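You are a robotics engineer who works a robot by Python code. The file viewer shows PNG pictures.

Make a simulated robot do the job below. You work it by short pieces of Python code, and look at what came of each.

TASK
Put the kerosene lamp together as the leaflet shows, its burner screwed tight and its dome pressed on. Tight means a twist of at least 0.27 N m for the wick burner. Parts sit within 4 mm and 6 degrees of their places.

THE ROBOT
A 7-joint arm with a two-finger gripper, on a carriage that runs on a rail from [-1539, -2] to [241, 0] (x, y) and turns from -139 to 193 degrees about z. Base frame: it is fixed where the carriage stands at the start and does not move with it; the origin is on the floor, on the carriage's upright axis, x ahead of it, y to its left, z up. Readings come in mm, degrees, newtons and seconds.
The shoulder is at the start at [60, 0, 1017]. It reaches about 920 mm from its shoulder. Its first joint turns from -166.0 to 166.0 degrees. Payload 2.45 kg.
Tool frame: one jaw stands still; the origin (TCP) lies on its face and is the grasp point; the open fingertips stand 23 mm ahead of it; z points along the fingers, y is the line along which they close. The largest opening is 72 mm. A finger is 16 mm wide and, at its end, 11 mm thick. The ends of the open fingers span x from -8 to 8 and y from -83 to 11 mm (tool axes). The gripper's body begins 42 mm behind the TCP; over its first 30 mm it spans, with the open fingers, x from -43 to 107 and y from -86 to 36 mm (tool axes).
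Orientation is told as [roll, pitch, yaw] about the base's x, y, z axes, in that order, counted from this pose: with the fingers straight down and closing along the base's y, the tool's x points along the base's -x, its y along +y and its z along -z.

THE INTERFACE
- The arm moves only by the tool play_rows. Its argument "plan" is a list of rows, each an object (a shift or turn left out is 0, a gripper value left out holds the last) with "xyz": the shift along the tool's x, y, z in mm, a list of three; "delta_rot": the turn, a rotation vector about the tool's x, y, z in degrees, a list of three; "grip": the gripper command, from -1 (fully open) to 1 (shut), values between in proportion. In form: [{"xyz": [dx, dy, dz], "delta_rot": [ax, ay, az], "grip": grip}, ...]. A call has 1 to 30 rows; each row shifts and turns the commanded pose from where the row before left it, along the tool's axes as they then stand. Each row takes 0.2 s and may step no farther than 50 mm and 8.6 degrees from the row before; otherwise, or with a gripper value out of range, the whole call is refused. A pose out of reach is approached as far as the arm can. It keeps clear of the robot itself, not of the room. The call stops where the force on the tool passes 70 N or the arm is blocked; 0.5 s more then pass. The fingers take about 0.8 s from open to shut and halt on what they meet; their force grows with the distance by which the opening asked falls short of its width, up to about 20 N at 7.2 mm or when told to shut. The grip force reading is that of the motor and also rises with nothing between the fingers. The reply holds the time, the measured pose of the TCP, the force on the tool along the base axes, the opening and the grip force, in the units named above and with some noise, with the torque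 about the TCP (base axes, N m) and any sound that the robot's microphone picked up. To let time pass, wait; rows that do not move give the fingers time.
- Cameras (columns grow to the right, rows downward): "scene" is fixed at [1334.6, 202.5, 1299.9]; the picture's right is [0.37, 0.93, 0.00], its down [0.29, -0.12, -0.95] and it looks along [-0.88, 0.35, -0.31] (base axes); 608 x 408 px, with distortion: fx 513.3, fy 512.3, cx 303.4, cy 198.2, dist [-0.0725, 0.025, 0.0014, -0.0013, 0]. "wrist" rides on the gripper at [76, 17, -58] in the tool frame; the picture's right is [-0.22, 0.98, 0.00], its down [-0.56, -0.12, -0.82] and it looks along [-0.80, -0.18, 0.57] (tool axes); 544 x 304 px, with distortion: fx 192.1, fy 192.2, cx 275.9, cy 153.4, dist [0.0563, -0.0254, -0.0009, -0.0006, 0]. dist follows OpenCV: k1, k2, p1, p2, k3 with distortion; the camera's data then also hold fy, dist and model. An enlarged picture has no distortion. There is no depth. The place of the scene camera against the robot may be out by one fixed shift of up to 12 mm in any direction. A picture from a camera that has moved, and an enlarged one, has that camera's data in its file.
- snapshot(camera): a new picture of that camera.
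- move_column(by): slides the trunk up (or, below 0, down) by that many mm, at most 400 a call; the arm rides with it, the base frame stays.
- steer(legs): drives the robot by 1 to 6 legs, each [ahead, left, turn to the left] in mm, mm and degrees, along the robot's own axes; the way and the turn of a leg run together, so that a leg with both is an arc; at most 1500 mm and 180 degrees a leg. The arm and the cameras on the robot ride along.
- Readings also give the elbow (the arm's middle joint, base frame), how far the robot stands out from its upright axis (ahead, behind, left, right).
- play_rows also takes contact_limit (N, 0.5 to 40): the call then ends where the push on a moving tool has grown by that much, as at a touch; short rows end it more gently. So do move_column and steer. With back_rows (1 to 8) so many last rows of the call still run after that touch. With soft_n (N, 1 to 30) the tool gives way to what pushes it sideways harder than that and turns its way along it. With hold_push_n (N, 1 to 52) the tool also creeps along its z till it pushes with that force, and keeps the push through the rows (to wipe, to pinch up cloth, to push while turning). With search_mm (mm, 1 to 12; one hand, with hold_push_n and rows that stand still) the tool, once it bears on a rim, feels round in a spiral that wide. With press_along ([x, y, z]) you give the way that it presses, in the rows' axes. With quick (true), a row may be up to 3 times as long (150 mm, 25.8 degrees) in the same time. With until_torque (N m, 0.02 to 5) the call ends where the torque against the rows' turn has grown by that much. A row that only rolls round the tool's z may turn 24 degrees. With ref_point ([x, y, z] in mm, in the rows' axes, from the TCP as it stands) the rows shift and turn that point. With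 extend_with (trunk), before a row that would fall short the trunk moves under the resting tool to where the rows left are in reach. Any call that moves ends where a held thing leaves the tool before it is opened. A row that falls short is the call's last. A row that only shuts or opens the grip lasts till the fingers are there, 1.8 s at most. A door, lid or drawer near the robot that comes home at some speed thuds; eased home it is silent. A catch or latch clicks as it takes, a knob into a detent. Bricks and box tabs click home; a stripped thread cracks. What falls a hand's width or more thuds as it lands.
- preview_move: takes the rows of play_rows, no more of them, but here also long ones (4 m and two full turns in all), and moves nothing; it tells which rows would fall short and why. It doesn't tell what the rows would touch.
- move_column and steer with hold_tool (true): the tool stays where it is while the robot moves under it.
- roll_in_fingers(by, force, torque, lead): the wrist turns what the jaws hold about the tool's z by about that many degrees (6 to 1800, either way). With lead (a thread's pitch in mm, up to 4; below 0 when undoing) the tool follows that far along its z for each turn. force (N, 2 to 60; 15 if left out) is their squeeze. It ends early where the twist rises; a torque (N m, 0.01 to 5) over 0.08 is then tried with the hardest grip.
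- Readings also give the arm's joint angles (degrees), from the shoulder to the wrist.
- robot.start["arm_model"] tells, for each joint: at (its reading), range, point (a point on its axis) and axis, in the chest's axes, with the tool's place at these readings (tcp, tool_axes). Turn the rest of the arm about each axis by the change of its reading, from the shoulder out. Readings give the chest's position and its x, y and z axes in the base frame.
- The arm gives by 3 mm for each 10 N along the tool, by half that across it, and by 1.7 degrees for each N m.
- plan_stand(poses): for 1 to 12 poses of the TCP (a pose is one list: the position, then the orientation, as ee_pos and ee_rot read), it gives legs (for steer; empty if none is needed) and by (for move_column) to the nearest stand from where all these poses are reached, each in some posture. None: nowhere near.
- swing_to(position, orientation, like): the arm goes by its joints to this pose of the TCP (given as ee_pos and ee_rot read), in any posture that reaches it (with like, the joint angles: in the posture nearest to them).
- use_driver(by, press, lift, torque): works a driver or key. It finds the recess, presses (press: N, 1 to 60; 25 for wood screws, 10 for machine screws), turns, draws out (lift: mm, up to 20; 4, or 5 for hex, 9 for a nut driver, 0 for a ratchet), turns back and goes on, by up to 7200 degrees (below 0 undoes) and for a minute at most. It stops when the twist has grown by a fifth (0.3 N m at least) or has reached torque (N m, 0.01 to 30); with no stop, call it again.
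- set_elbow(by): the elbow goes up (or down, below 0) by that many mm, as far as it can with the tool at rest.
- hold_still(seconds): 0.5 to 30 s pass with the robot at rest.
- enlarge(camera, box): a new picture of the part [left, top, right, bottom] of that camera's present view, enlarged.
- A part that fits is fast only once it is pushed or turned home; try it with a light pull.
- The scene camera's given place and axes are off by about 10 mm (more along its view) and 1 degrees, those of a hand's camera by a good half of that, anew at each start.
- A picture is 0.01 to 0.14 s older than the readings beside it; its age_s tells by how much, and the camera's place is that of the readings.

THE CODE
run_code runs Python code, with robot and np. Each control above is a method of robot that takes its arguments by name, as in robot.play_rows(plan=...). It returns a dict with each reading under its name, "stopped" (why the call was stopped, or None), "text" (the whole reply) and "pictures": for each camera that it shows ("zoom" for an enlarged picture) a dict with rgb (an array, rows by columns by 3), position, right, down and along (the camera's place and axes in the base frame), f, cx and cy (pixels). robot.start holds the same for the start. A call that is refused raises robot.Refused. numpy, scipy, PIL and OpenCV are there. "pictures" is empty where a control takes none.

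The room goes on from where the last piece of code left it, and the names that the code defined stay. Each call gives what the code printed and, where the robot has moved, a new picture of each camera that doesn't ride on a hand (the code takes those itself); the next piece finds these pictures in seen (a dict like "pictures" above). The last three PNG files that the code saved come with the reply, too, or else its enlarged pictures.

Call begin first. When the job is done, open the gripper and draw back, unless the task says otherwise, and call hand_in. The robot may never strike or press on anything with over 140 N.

Request:
begin()

```text
The code runs in /workdir/runs/start0.
clock: 0.0
ee_pos: [374.1, 169.5, 1144.3]
ee_rot: [-0.1, 0.1, 0.1]
ft_force: [0.6, 0.7, -0.4]
moment: [0.0, -0.02, 0.0]
grip_width: 72.0
gripper_force: 0.1
joint angles: [-2.1, 0.9, 26.7, 113.0, -22.5, 78.2, 6.8]
elbow: [102.1, 21.7, 1421.2]
trunk travel left (down, up): [-500.0, 90.0]
robot x, y, heading: [-1.3, -3.4, -0.2]
stands out: [451.0, 1749.0, 253.0, 219.0]
chest position: [-0.1, 0.2, 1017.4]
chest axes: [[1.0, 0.0, 0.0], [0.0, 1.0, 0.0], [0.0, 0.0, 1.0]]
at 0 s; pictures: scene
```

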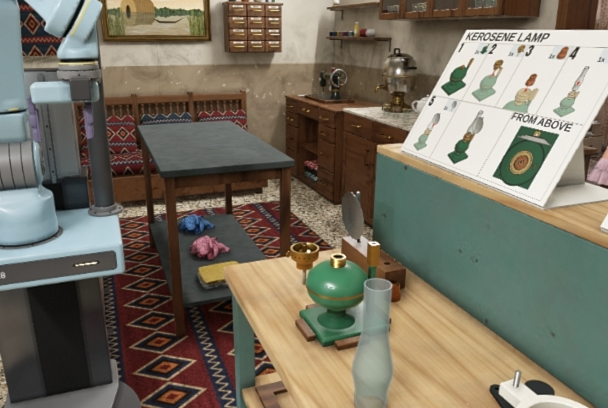

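```python
from PIL import Image
import numpy as np
def save(p,name,scale=1):
    im=Image.fromarray(p['rgb'])
    if scale!=1: im=im.resize((int(im.width*scale),int(im.height*scale)),Image.LANCZOS)
    im.save(name)
r=robot.enlarge(camera='scene',box=[400,20,608,210]); save(r['pictures']['zoom'],'a.png'); print(r['pictures']['zoom']['rgb'].shape)
r=robot.enlarge(camera='scene',box=[250,180,450,408]); save(r['pictures']['zoom'],'b.png')
r=robot.snapshot(camera='wrist'); save(r['pictures']['wrist'],'c.png',2)
print(r['text'])
print(robot.start.keys()); print(robot.start['arm_model'])
print({k:v for k,v in r['pictures']['wrist'].items() if k!='rgb'})
```

```text
(410, 608, 3)
taken
dict_keys(['stopped', 'text', 'clock', 'ee_pos', 'ee_rot', 'ft_force', 'moment', 'grip_width', 'gripper_force', 'joint angles', 'elbow', 'trunk travel left (down, up)', 'robot x, y, heading', 'stands out', 'chest position', 'chest axes', 'pictures', 'arm_model'])
{'at': [-2.13, 0.87, 26.67, 113.03, -22.53, 78.19, 6.84], 'range': [[-164.0, 164.0], [-84.0, 118.0], [-147.0, 147.0], [2.0, 147.0], [-164.0, 164.0], [-164.0, 164.0], [-172.0, 172.0]], 'point': [[60.0, 0.0, -168.4], [60.0, 0.0, 0.0], [61.8, 0.1, 121.7], [99.7, 18.7, 405.3], [196.4, 71.9, 398.5], [372.8, 169.5, 309.5], [372.8, 169.5, 239.5]], 'axis': [[0.0, 0.0, -1.0], [-0.0371, 0.9993, 0.0], [0.0151, 0.0006, 0.9999], [-0.4816, 0.8764, 0.0068], [0.8005, 0.443, -0.4037], [-0.1032, 0.8598, -0.5], [-0.0001, 0.0001, -1.0]], 'slides': [False, False, False, False, False, False, False], 'tcp': [372.8, 169.5, 127.9], 'tool_axes': [[-1.0, 0.0, 0.0001], [0.0, 1.0, 0.0001], [-0.0001, 0.0001, -1.0]]}
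{'position': array([ 296.1,  186.3, 1202. ]), 'right': array([2.173e-01, 9.761e-01, 1.000e-04]), 'down': array([ 0.561 , -0.1249,  0.8182]), 'along': array([ 0.7987, -0.1778, -0.5748]), 'f': 192.1, 'cx': 275.9, 'cy': 153.4, 'fy': 192.2, 'dist': array([ 0.0563, -0.0254, -0.0009, -0.0006,  0.    ]), 'model': 'radial', 'age_s': 0.049}
at 0 s; pictures: a.png, b.png, c.png
```

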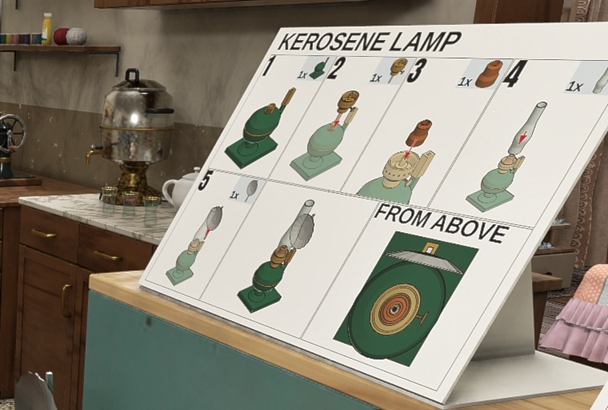

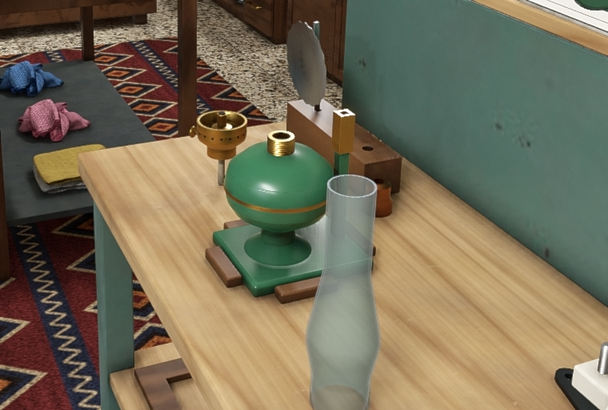

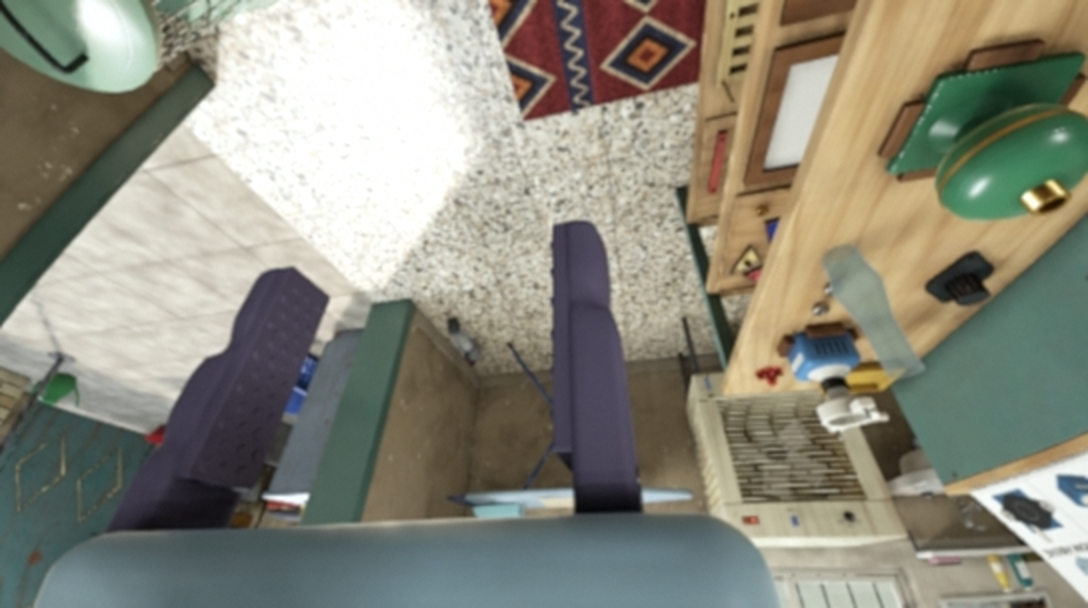

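```python
r=robot.enlarge(camera='scene',box=[430,35,530,105]); save(r['pictures']['zoom'],'a.png',1.8)
r=robot.enlarge(camera='scene',box=[510,40,608,125]); save(r['pictures']['zoom'],'b.png',1.8)
r=robot.enlarge(camera='scene',box=[400,90,500,170]); save(r['pictures']['zoom'],'c.png',1.8)
```

```text
at 0 s; pictures: a.png, b.png, c.png
```

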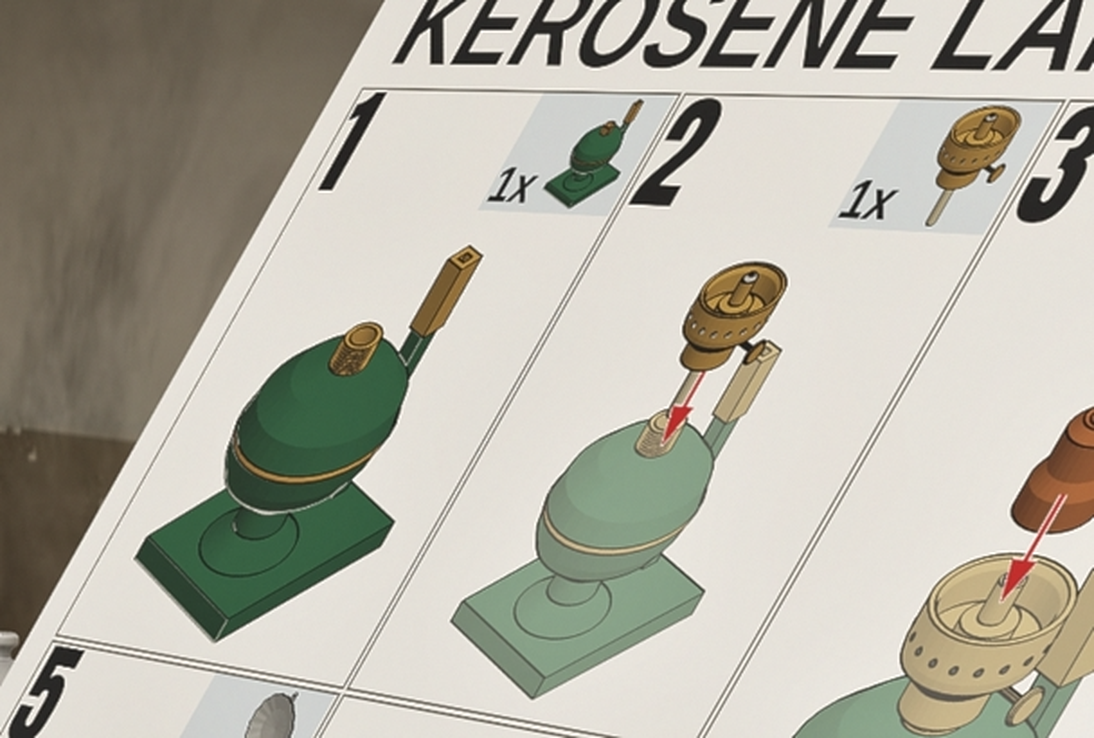

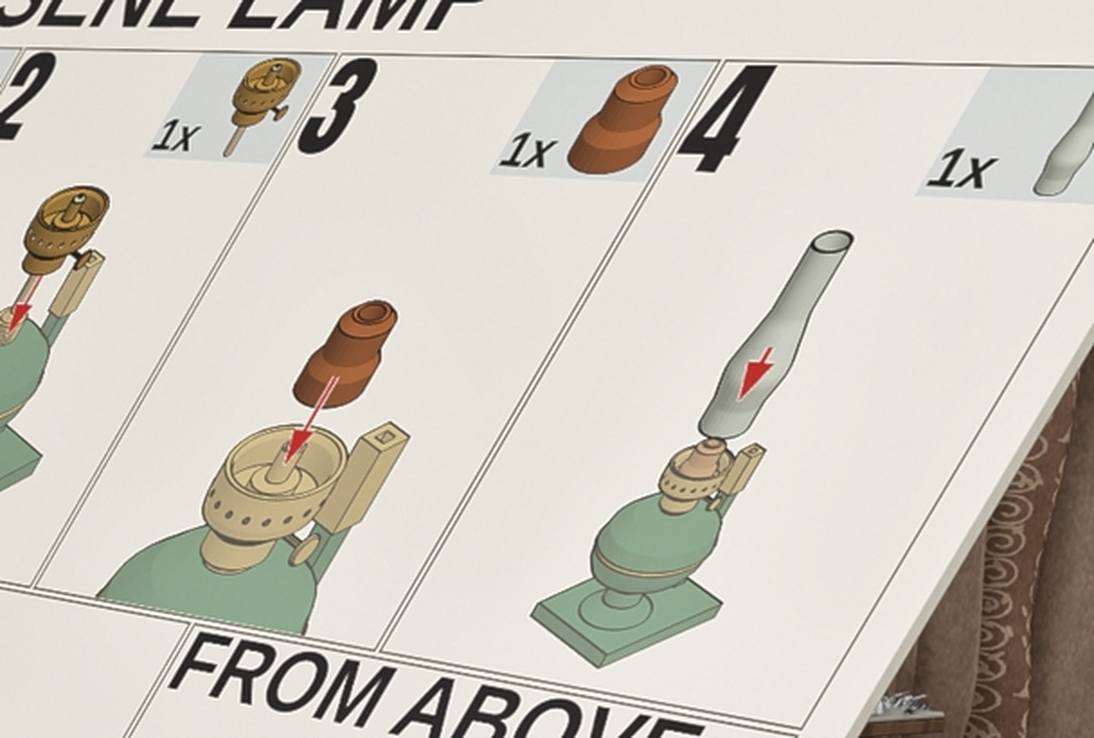

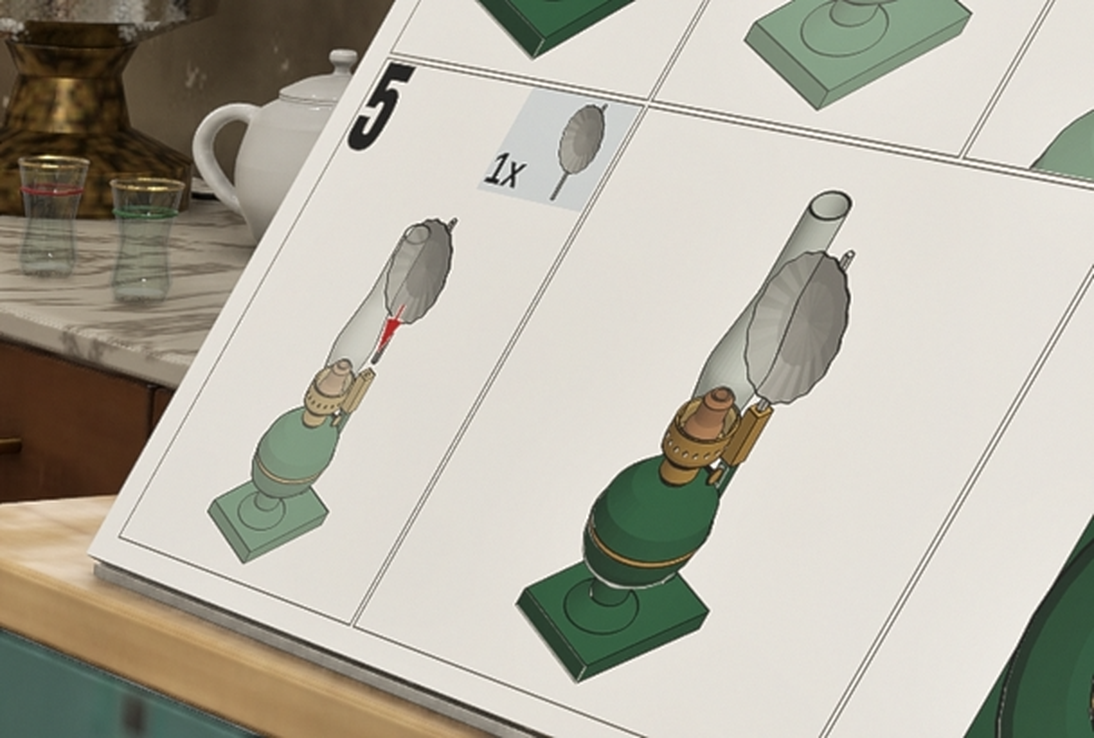

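```python
r=robot.enlarge(camera='scene',box=[480,110,590,200]); save(r['pictures']['zoom'],'a.png',1.8)
r=robot.enlarge(camera='scene',box=[275,230,375,300]); save(r['pictures']['zoom'],'b.png',1.8)
r=robot.enlarge(camera='scene',box=[320,185,430,310]); save(r['pictures']['zoom'],'c.png',1.8)
```

```text
at 0 s; pictures: a.png, b.png, c.png
```

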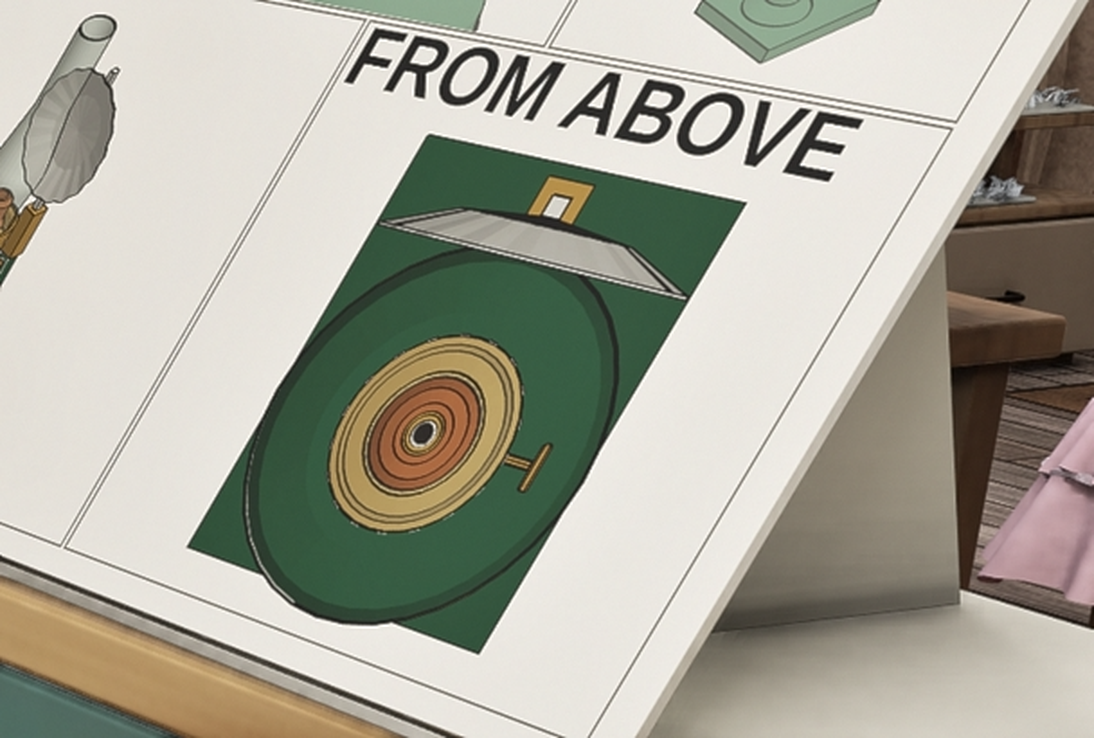

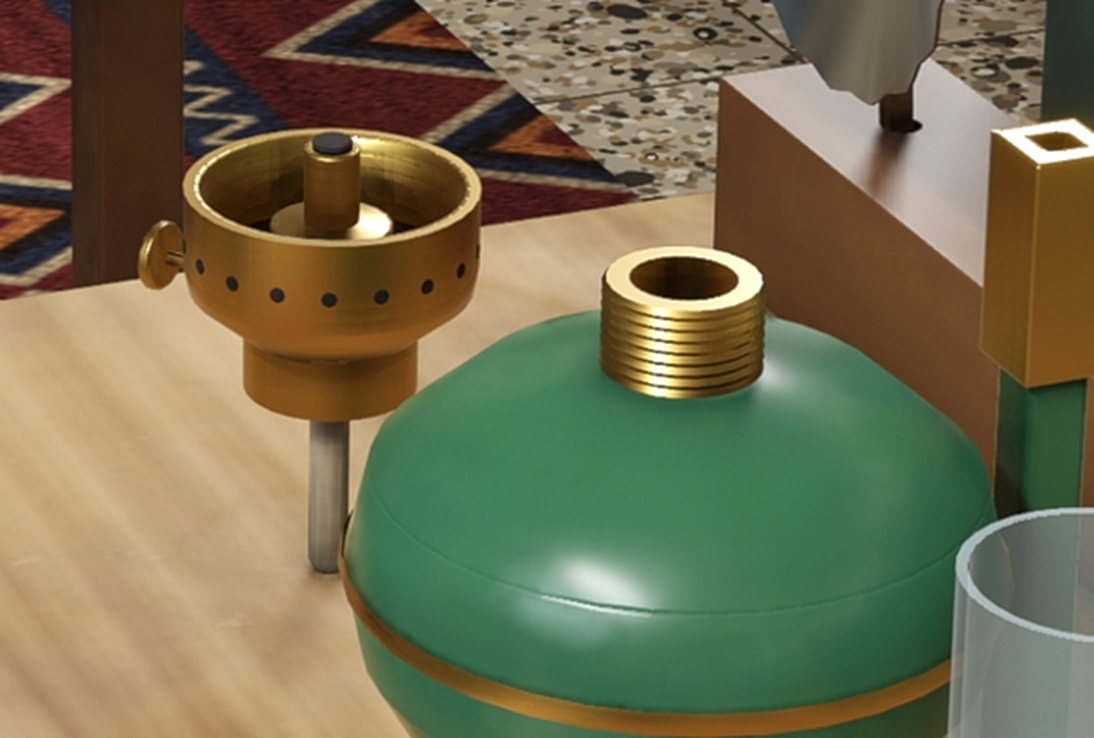

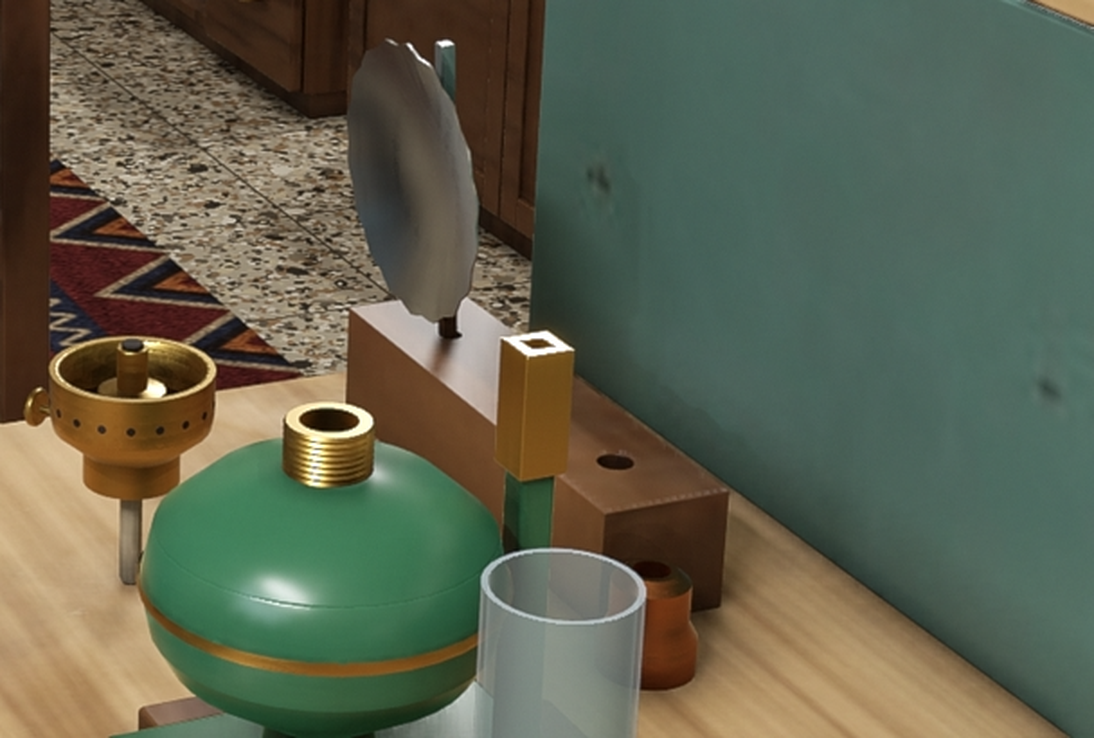

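```python
import cv2
from scipy.spatial.transform import Rotation as Rot
R0=np.diag([-1.,1,-1])
def R_of(rot): return Rot.from_euler('xyz',rot,degrees=True).as_matrix()@R0
def rot_of(R): return Rot.from_matrix(R@R0.T).as_euler('xyz',degrees=True)
def Kof(p): return np.array([[p['f'],0,p['cx']],[0,p.get('fy',p['f']),p['cy']],[0,0,1.]])
def Dof(p):
    d=p.get('dist',None)
    return np.zeros(5) if d is None else np.array(d,float)
def Rc(p): return np.array([p['right'],p['down'],p['along']],float).T
def ray(p,u,v):
    n=cv2.undistortPointsIter(np.array([[[u,v]]],float),Kof(p),Dof(p),None,None,(3,50,1e-9))[0,0]
    d=Rc(p)@np.array([n[0],n[1],1.]); return np.array(p['position'],float),d/np.linalg.norm(d)
def proj(p,X):
    X=np.atleast_2d(np.array(X,float)); c=(X-np.array(p['position']))@Rc(p)
    return cv2.projectPoints(c,np.zeros(3),np.zeros(3),Kof(p),Dof(p))[0][:,0]
def tri(obs):
    A=np.zeros((3,3));b=np.zeros(3);rs=[ray(*o) for o in obs]
    for o,d in rs:
        M=np.eye(3)-np.outer(d,d);A+=M;b+=M@o
    X=np.linalg.solve(A,b)
    return X,[np.linalg.norm(np.cross(X-o,d)) for o,d in rs]
def onz(p,u,v,z):
    o,d=ray(p,u,v); return o+d*(z-o[2])/d[2]
np.set_printoptions(precision=2,suppress=True)
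S0=robot.snapshot(camera='scene')['pictures']['scene']
W0=robot.snapshot(camera='wrist')['pictures']['wrist']
print({k:v for k,v in S0.items() if k!='rgb'})
print('neck',tri([(S0,338.5,257),(W0,527,97)]))
print('chimney top',tri([(S0,378,285),(W0,455,186)]))
print('base corner',tri([(S0,322,340),(W0,445,86)]))
save(S0,'a.png',2)
r=robot.enlarge(camera='wrist',box=[380,0,544,220]); save(r['pictures']['zoom'],'b.png',2)
print({k:v for k,v in r['pictures']['zoom'].items() if k!='rgb'})
```

```text
{'position': array([1334.6,  202.5, 1299.9]), 'right': array([0.37, 0.93, 0.  ]), 'down': array([ 0.29, -0.12, -0.95]), 'along': array([-0.88,  0.35, -0.31]), 'f': 513.3, 'cx': 303.4, 'cy': 198.2, 'fy': 512.3, 'dist': array([-0.07,  0.03,  0.  , -0.  ,  0.  ]), 'model': 'radial', 'age_s': 0.038}
neck (array([604.89, 559.64, 929.38]), [np.float64(0.3359829358747231), np.float64(0.33598293587481487)])
chimney top (array([818.24, 514.25, 989.74]), [np.float64(2.2862302150035902), np.float64(2.286230215003696)])
base corner (array([660.25, 506.47, 810.22]), [np.float64(1.1018796925078913), np.float64(1.1018796925077983)])
{'position': array([ 296.1,  186.3, 1202. ]), 'right': array([0.22, 0.98, 0.  ]), 'down': array([ 0.56, -0.12,  0.82]), 'along': array([ 0.8 , -0.18, -0.57]), 'f': 260.6, 'cx': 143.7, 'cy': 216.9, 'age_s': 0.049}
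at 0 s; pictures: a.png, b.png
```

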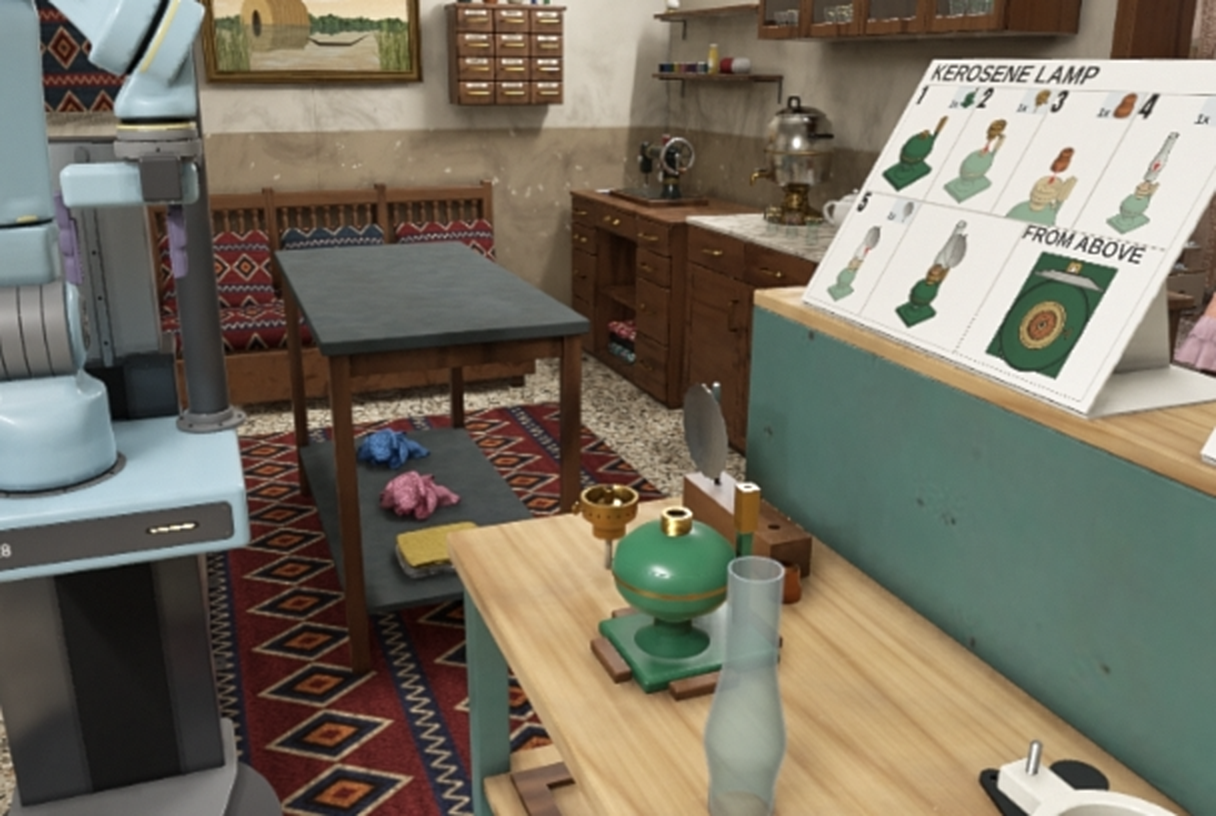

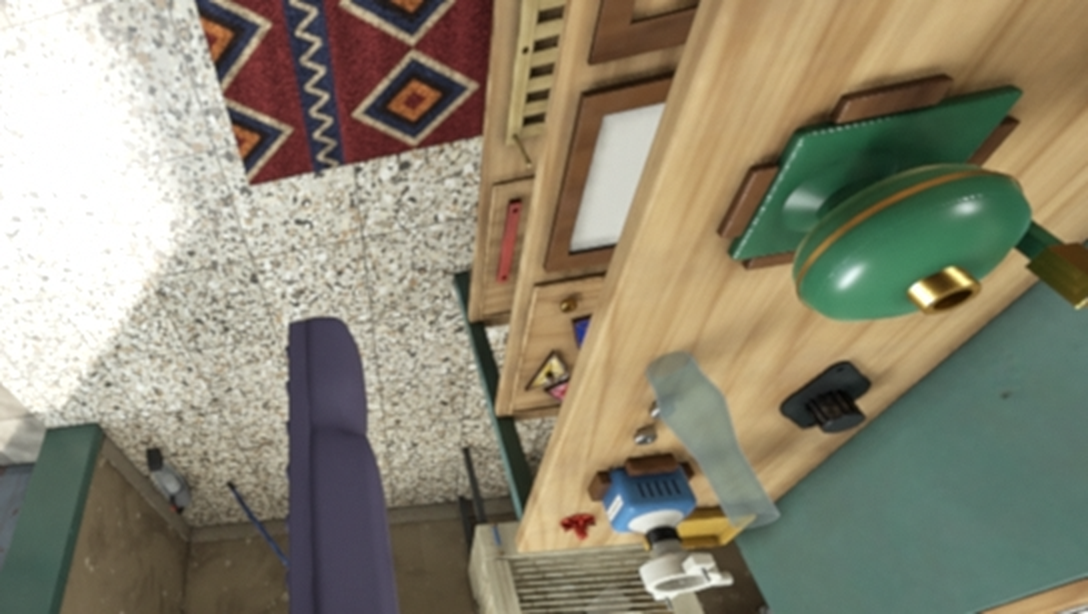

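```python
for n,(u,v) in dict(wick=(304.5,284),dome=(394,297),tablecorner=(224,267),tableedge=(283,400),wall1=(410,273),wall2=(590,404),blockFR=(405,286),chim=(371,408),baseFL=(299,319),baseNear=(323,346)).items():
    print(n,onz(S0,u,v,797))
print(robot.plan_stand(poses=[[605,560,960,0,0,0],[818,514,1150,0,0,0],[818,514,970,0,0,0],[470,560,870,0,0,0],[605,560,1250,0,0,0]])['text'])
```

```text
wick [440.76 562.29 797.  ]
dome [559.32 706.97 797.  ]
tablecorner [298.37 424.89 797.  ]
tableedge [761.72 400.03 797.  ]
wall1 [479.9  795.86 797.  ]
wall2 [941.17 803.96 797.  ]
blockFR [527.67 752.71 797.  ]
chim [824.09 509.34 797.  ]
baseFL [565.01 501.46 797.  ]
baseNear [659.98 507.76 797.  ]
legs: None
by: None
at 0 s; pictures: scene
```

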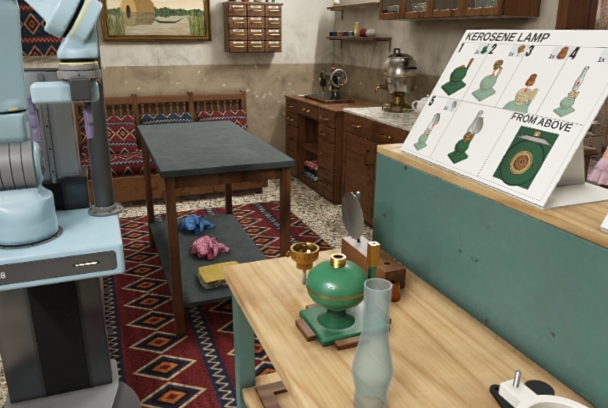

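```python
AM=robot.start['arm_model']
def fk(q):
    R=np.eye(3);t=np.zeros(3);pts=[]
    for i in range(7):
        a=np.array(AM['axis'][i]);a=a/np.linalg.norm(a);p=np.array(AM['point'][i])
        pts.append(R@p+t)
        Ri=Rot.from_rotvec(a*np.radians(q[i]-AM['at'][i])).as_matrix()
        t=t+R@(p-Ri@p);R=R@Ri
    return R@np.array(AM['tcp'])+t, R@np.array(AM['tool_axes']).T, np.array(pts)
for q4 in [2,10,20,30,40]:
    p,R,pts=fk([0,0,0,q4,0,0,0]); print(q4,pts[5]-pts[1],np.linalg.norm(pts[5]-pts[1]),p)
for P in [[605,560,960,0,0,0],[818,514,1150,0,0,0],[818,514,970,0,0,0],[440,560,870,0,0,0],[605,560,1200,0,0,0],[560,707,820,0,0,0],[600,630,1150,0,0,0]]:
    print(P,robot.plan_stand(poses=[P])['text'].replace('\n',' '))
```

```text
2 [ 11.32   0.   731.1 ] 731.1858310592143 [ 77.63  -0.03 912.59]
10 [ 56.84  -0.   731.68] 733.888608795393 [148.35  -0.04 910.53]
20 [113.14  -0.01 723.51] 732.301060742724 [235.23  -0.05 894.17]
30 [167.16  -0.02 705.68] 725.2094428033063 [317.94  -0.06 862.96]
40 [217.26  -0.03 678.75] 712.6697865198568 [393.97  -0.07 817.88]
[605, 560, 960, 0, 0, 0] legs: [[238.7, 0.3, 0.0]] by: 0.0
[818, 514, 1150, 0, 0, 0] legs: None by: None
[818, 514, 970, 0, 0, 0] legs: None by: None
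[440, 560, 870, 0, 0, 0] legs: [[223.7, 0.3, 0.0]] by: 0.0
[605, 560, 1200, 0, 0, 0] legs: None by: None
[560, 707, 820, 0, 0, 0] legs: None by: None
[600, 630, 1150, 0, 0, 0] legs: None by: None
at 0 s; pictures: scene
```

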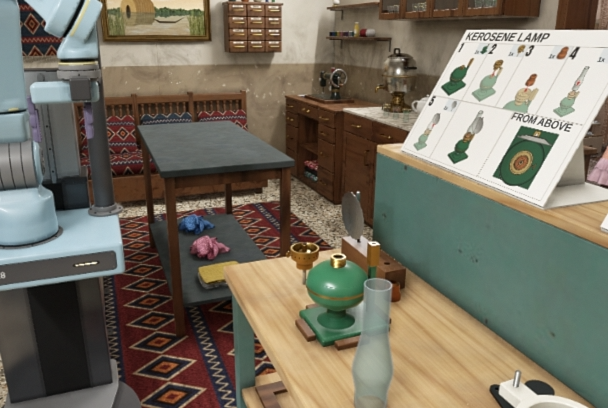

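```python
r=robot.move_column(by=60); print(r['text'])
r=robot.steer(legs=[[240,0,0],[0,0,50]]); print(r['text'])
w=robot.snapshot(camera='wrist')['pictures']['wrist']; save(w,'a.png',2)
```

```text
clock: 1.3
ee_pos: [372.6, 170.3, 1205.1]
ee_rot: [-0.1, 0.1, 0.1]
ft_force: [0.2, -0.1, 0.3]
moment: [-0.06, 0.04, -0.01]
grip_width: 72.0
gripper_force: 0.0
joint angles: [-3.8, 0.9, 25.0, 113.2, -22.4, 78.0, 6.9]
elbow: [100.0, 20.4, 1485.2]
trunk travel left (down, up): [-560.0, 30.0]
robot x, y, heading: [-1.3, -3.4, -0.2]
stands out: [451.0, 1749.0, 253.0, 219.0]
chest position: [0.3, 0.2, 1077.6]
chest axes: [[1.0, 0.0, 0.0], [0.0, 1.0, 0.0], [0.0, 0.0, 1.0]]
clock: 5.3
ee_pos: [341.7, 396.4, 1204.8]
ee_rot: [0.1, 0.1, 50.7]
ft_force: [0.2, 0.0, 0.2]
moment: [0.02, -0.01, 0.0]
grip_width: 72.0
gripper_force: 0.1
joint angles: [-3.8, 0.9, 25.1, 113.1, -22.5, 78.1, 6.9]
elbow: [286.5, 91.0, 1481.4]
trunk travel left (down, up): [-560.0, 30.0]
robot x, y, heading: [239.6, -1.1, 50.5]
stands out: [423.0, 1351.0, 1616.0, 242.0]
chest position: [238.3, 1.4, 1077.1]
chest axes: [[0.6314, 0.7754, 0.0001], [-0.7754, 0.6314, -0.0001], [-0.0001, 0.0, 1.0]]
at 5 s; pictures: scene, a.png
```

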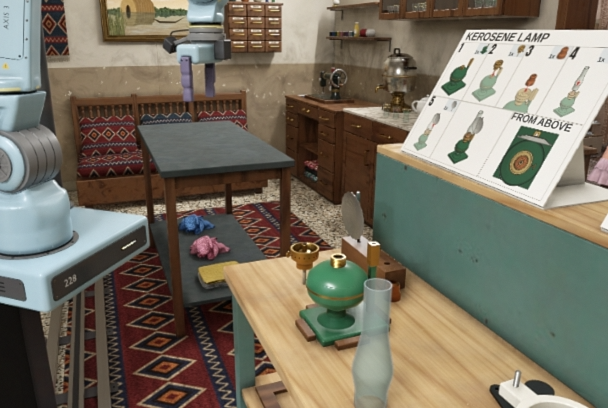

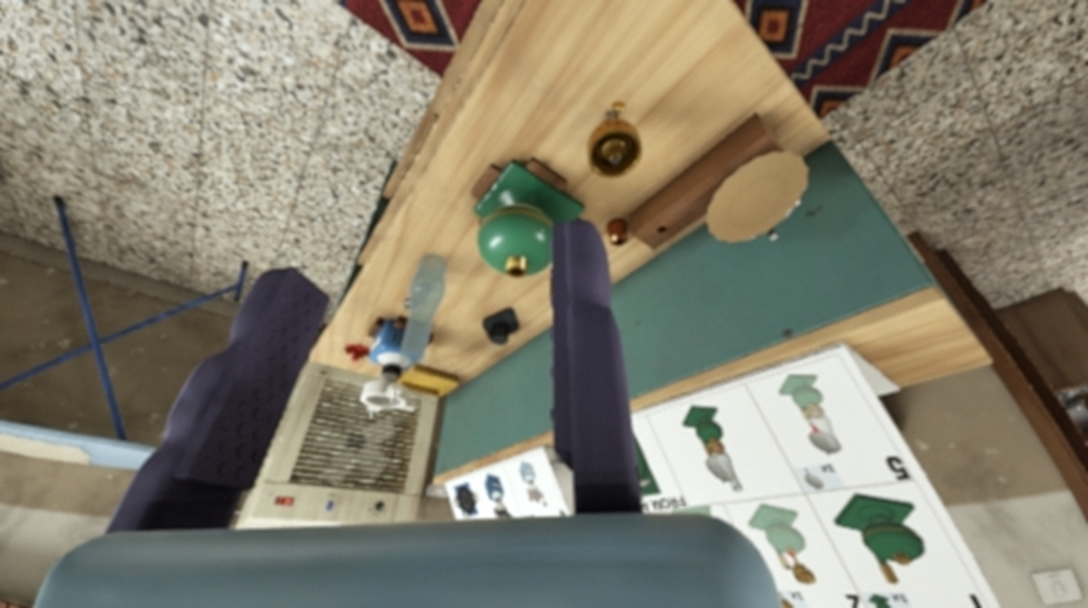

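```python
LAST={'r':r}
def upd(r):
    LAST['r']=r; return r
def pose():
    r=LAST['r']; return np.array(r['ee_pos'],float),R_of(r['ee_rot'])
def brief(r):
    s=f"pos {np.array(r['ee_pos'])} rot {np.array(r['ee_rot'])} F {np.array(r['ft_force'])} M {np.array(r['moment'])} w {r['grip_width']} gf {r['gripper_force']} q {np.round(r['joint angles']).astype(int)} stop {r['stopped']}"
    known=('clock','ee_pos','ee_rot','ft_force','moment','grip_width','gripper_force','joint angles','elbow','trunk travel','robot x','stands out','chest')
    ex=[l for l in r['text'].split('\n') if not l.startswith(known)]
    print(s,*ex)
def rows_to(p0,Ra,p1,Rb,step=40,astep=8,grip=None):
    p1=np.array(p1,float)
    rv=Rot.from_matrix(Ra.T@Rb).as_rotvec()
    n=int(max(1,np.ceil(np.linalg.norm(p1-p0)/step),np.ceil(np.degrees(np.linalg.norm(rv))/astep)))
    rows=[];R=Ra.copy()
    for i in range(n):
        row={'xyz':(R.T@((p1-p0)/n)).tolist(),'delta_rot':np.degrees(rv/n).tolist()}
        if grip is not None: row['grip']=grip
        rows.append(row); R=R@Rot.from_rotvec(rv/n).as_matrix()
    return rows
def go(p,rot=None,step=40,astep=8,grip=None,check=True,quiet=False,**kw):
    p0,Ra=pose()
    Rb=Ra if rot is None else (R_of(rot) if np.ndim(rot)==1 else rot)
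    rows=rows_to(p0,Ra,p,Rb,step,astep,grip)
    for i in range(0,len(rows),30):
        r=upd(robot.play_rows(plan=rows[i:i+30],**kw))
        if r['stopped']: break
    if not quiet: brief(r)
    return r
def prev(p,rot=None):
    p0,Ra=pose(); Rb=Ra if rot is None else (R_of(rot) if np.ndim(rot)==1 else rot)
    print(robot.preview_move(plan=rows_to(p0,Ra,p,Rb,50,8.5)[:30])['text'])
def still(t=0.5,quiet=False):
    r=upd(robot.hold_still(seconds=t))
    if not quiet: brief(r)
    return r
PICS={}
def snap(name,cam='wrist',box=None,scale=2,fn=None):
    r=robot.snapshot(camera=cam) if box is None else robot.enlarge(camera=cam,box=[int(round(b)) for b in box])
    p=dict(r['pictures'][cam if box is None else 'zoom']); p['tool']=pose(); p['cam']=cam; PICS[name]=p
    save(p,fn or name+'.png',scale); return p
snap('v1a',box=[225,40,345,150]);snap('v1b',box=[290,45,420,135])
print(PICS['v1a'].keys(), PICS['v1a']['rgb'].shape)
W1=w
print('burner wick top',tri([(S0,305,244),(W1,308,77)]))
print('neck',tri([(S0,338.5,257),(W1,258,134)]))
print('refl top',tri([(S0,358,192),(W1,386.5,118.5)]))
print('dome top',tri([(S0,392,282),(W1,309,119)]))
prev([440,480,1100],[0,0,50])
```

```text
dict_keys(['position', 'right', 'down', 'along', 'f', 'cx', 'cy', 'age_s', 'rgb', 'tool', 'cam']) (307, 544, 3)
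burner wick top (array([435.73, 562.07, 883.72]), [np.float64(3.636676626083858), np.float64(3.636676626083826)])
neck (array([613.66, 552.44, 931.84]), [np.float64(3.1957449633975488), np.float64(3.19574496339744)])
refl top (array([369.31, 719.49, 960.54]), [np.float64(0.6495485605041778), np.float64(0.6495485605038708)])
dome top (array([557.2 , 699.67, 829.13]), [np.float64(2.181038350248735), np.float64(2.181038350248547)])
every row is in reach
at 5 s; pictures: scene, v1a.png, v1b.png
```

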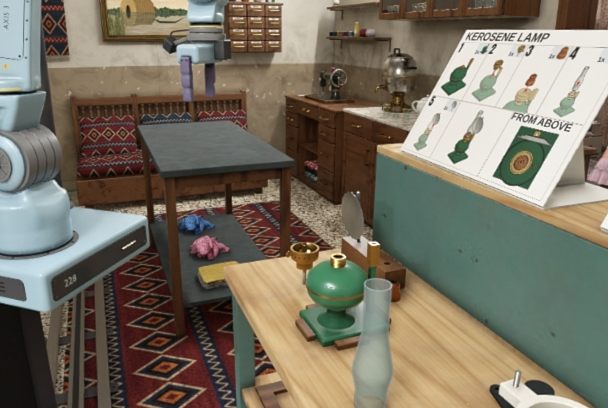

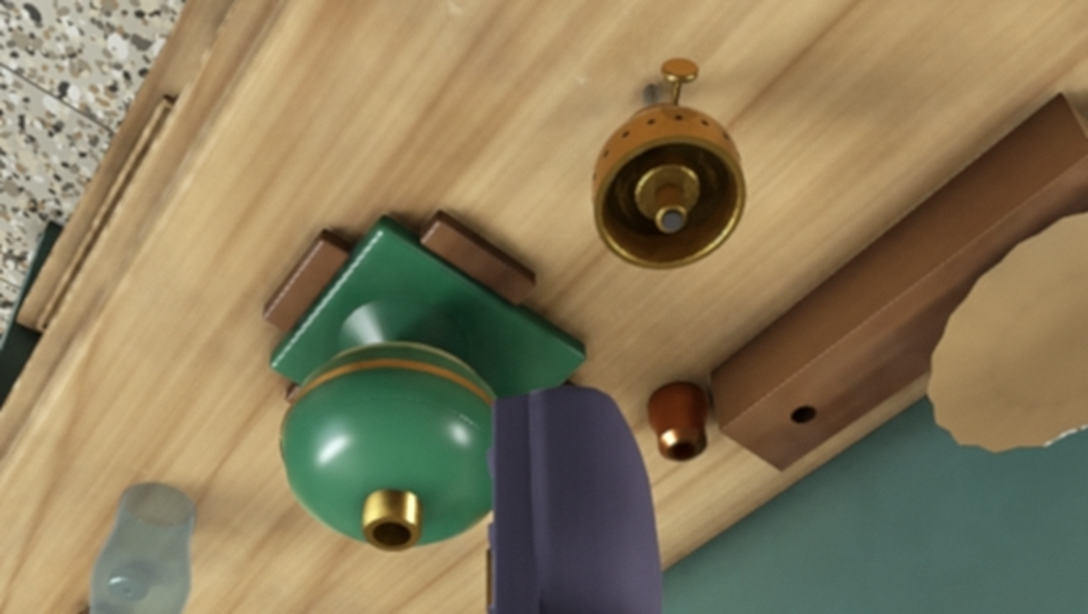

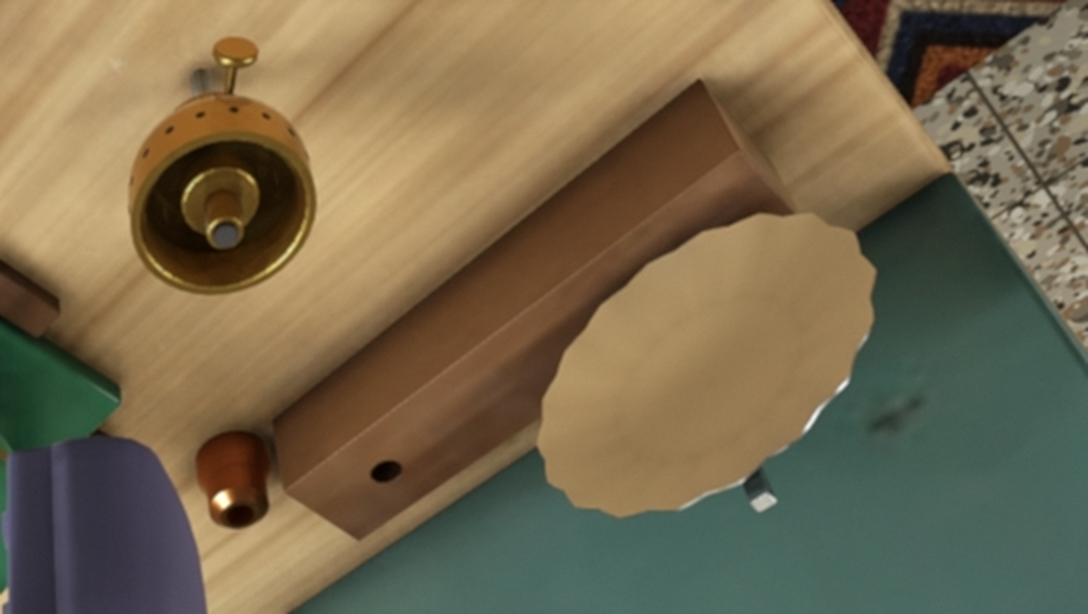

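```python
FE=dict(wick=[436,562,884],neck=[613,552,931],bhole=None,dome=[557,700,829],rtop=[369,719,960],sock=None)
FE['bhole']=tri([(S0,382,263),(PICS['v1b'],193,235.5)])[0]; print(FE['bhole'])
FE['sock']=onz(S0,374,243,960); print(FE['sock'])
VIEWS={}
def multi(tag,names=None,half=46):
    still(0.5,True)
    full=snap(tag,fn='tmp.jpg'); out={}
    for n,X in FE.items():
        if names and n not in names: continue
        c=(np.array(X)-full['position'])@Rc(full)
        if c[2]<30: continue
        u,v=proj(full,X)[0]
        if not(8<u<536 and 8<v<255) or abs(c[0]/c[2])>1.6: continue
        hv=half*304/544
        u=np.clip(u,half,544-half);v=np.clip(v,hv,304-hv)
        out[n]=snap(tag+'_'+n,box=[u-half,v-hv,u+half,v+hv],fn='tmp.jpg')
    VIEWS[tag]=out; return out
def crop(p,X,h=90):
    u,v=proj(p,X)[0]; u=int(round(u));v=int(round(v))
    im=cv2.copyMakeBorder(p['rgb'],400,400,400,400,cv2.BORDER_CONSTANT)
    return im[v-h+400:v+h+400,u-h+400:u+h+400],(u-h,v-h)
def montage(tags,fn,h=90):
    rowsI=[]
    for t in tags:
        row=[]
        for n in FE:
            row.append(crop(VIEWS[t][n],FE[n],h)[0] if n in VIEWS[t] else np.zeros((2*h,2*h,3),np.uint8))
        rowsI.append(np.hstack(row))
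    Image.fromarray(np.vstack(rowsI)).save(fn)
multi('p0')
go([440,480,1080],[0,0,50]); multi('p1')
go([500,450,1060],[0,0,90]); multi('p2')
go([420,560,1060],[0,0,10]); multi('p3')
montage(['p0','p1','p2','p3'],'a.png')
save(PICS['p2'],'b.png',2);save(PICS['p3'],'c.png',2)
```

```text
[493.37 717.72 843.68]
[636.99 609.74 960.  ]
pos [ 440.6  478.  1081.5] rot [ 0.   0.3 50.4] F [-0.4  0.5  0.1] M [ 0.02 -0.02  0.01] w 72.0 gf 0.0 q [ -3  23  20 107 -26  60  12] stop None joints allow a turn about the tool's z of: [290.0, -210.0]
pos [ 499.   451.9 1057.9] rot [-0.4  0.1 90.2] F [-0.5 -0.2  0. ] M [ 0.02 -0.04 -0.02] w 72.0 gf 0.0 q [ 10  26  27 109 -31  56 -29] stop None joints allow a turn about the tool's z of: [340.0, -170.0]
pos [ 418.5  559.6 1063.2] rot [0.5 0.1 9.9] F [-0.3  0.   0.5] M [ 0.   -0.01 -0.03] w 72.0 gf 0.0 q [-17  32   9  94 -23  63  52] stop None joints allow a turn about the tool's z of: [230.0, -250.0]
at 13 s; pictures: scene, a.png, b.png, c.png
```

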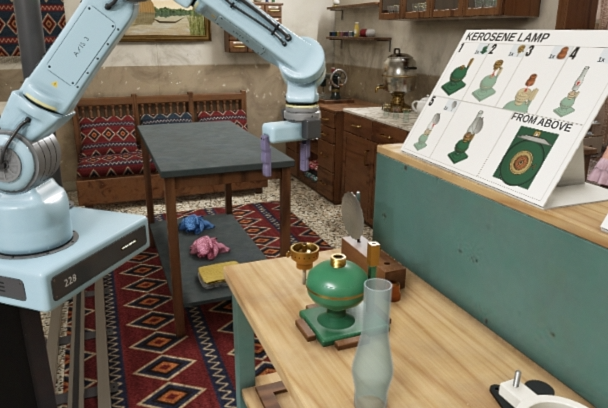

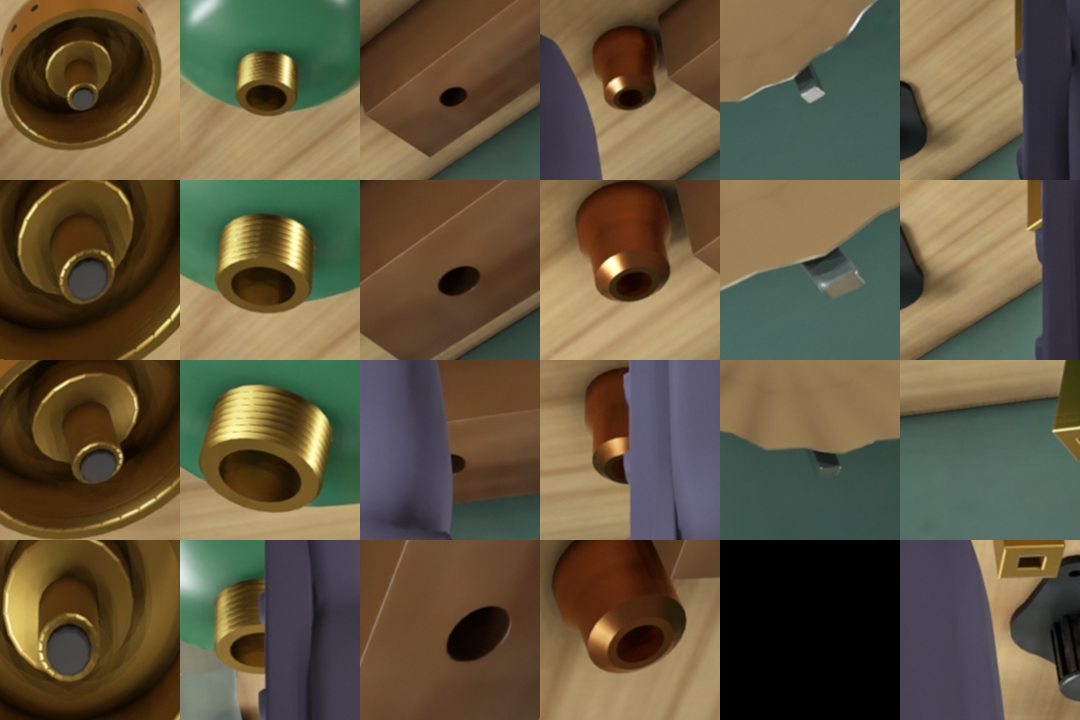

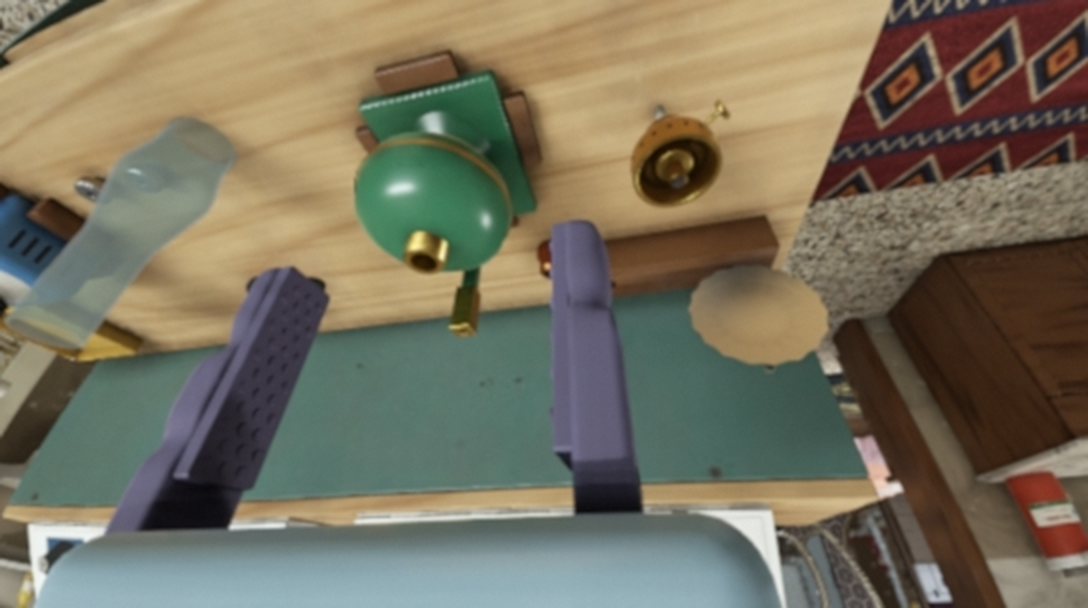

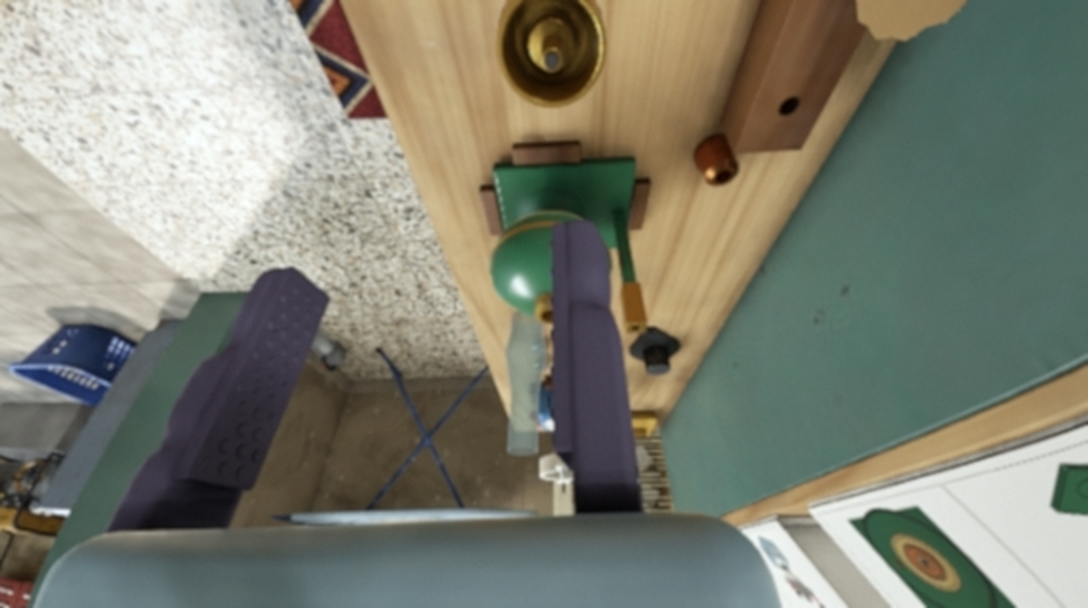

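```python
FE['sock']=tri([(PICS['p2'],230.5,164.5),(PICS['p3'],317.5,163)])[0]; print(FE['sock'])
go([540,520,1060],[0,0,60]); multi('p4')
go([600,500,1060],[0,0,125]); multi('p5')
go([600,590,1060],[0,0,175]); multi('p6')
go([520,590,1060],[0,0,160]); multi('p7')
montage(['p4','p5','p6','p7'],'a.png')
save(PICS['p5'],'b.png',2);save(PICS['p6'],'c.png',2)
```

```text
[613.82 619.46 951.09]
pos [ 540.2  523.5 1059.5] rot [ 0.   0.2 60.2] F [-0.4  0.6  0.1] M [ 0.   -0.01 -0.01] w 72.0 gf 0.1 q [  2  35  19  91 -31  66  -7] stop None joints allow a turn about the tool's z of: [300.0, -180.0]
pos [ 601.1  497.3 1060.7] rot [  0.   -0.2 125. ] F [-1.2  0.7  0.3] M [-0.02 -0.02 -0.04] w 72.0 gf 0.1 q [ 18  39  33  88 -43  70 -72] stop None joints allow a turn about the tool's z of: [360.0, -110.0]
pos [ 598.8  589.5 1060.3] rot [ -0.2  -0.1 175.2] F [-0.1 -0.5  0.3] M [-0.01 -0.01 -0.03] w 72.0 gf 0.0 q [  10   51   38   67  -55   85 -122] stop None joints allow a turn about the tool's z of: [360.0, -50.0]
pos [ 518.2  587.3 1060.7] rot [  0.4   0.4 160.1] F [ 1.2  0.9 -0.7] M [ 0.   -0.02  0.03] w 72.0 gf 0.1 q [  6  45  39  79 -52  79 -96] stop None joints allow a turn about the tool's z of: [360.0, -80.0]
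at 22 s; pictures: scene, a.png, b.png, c.png
```

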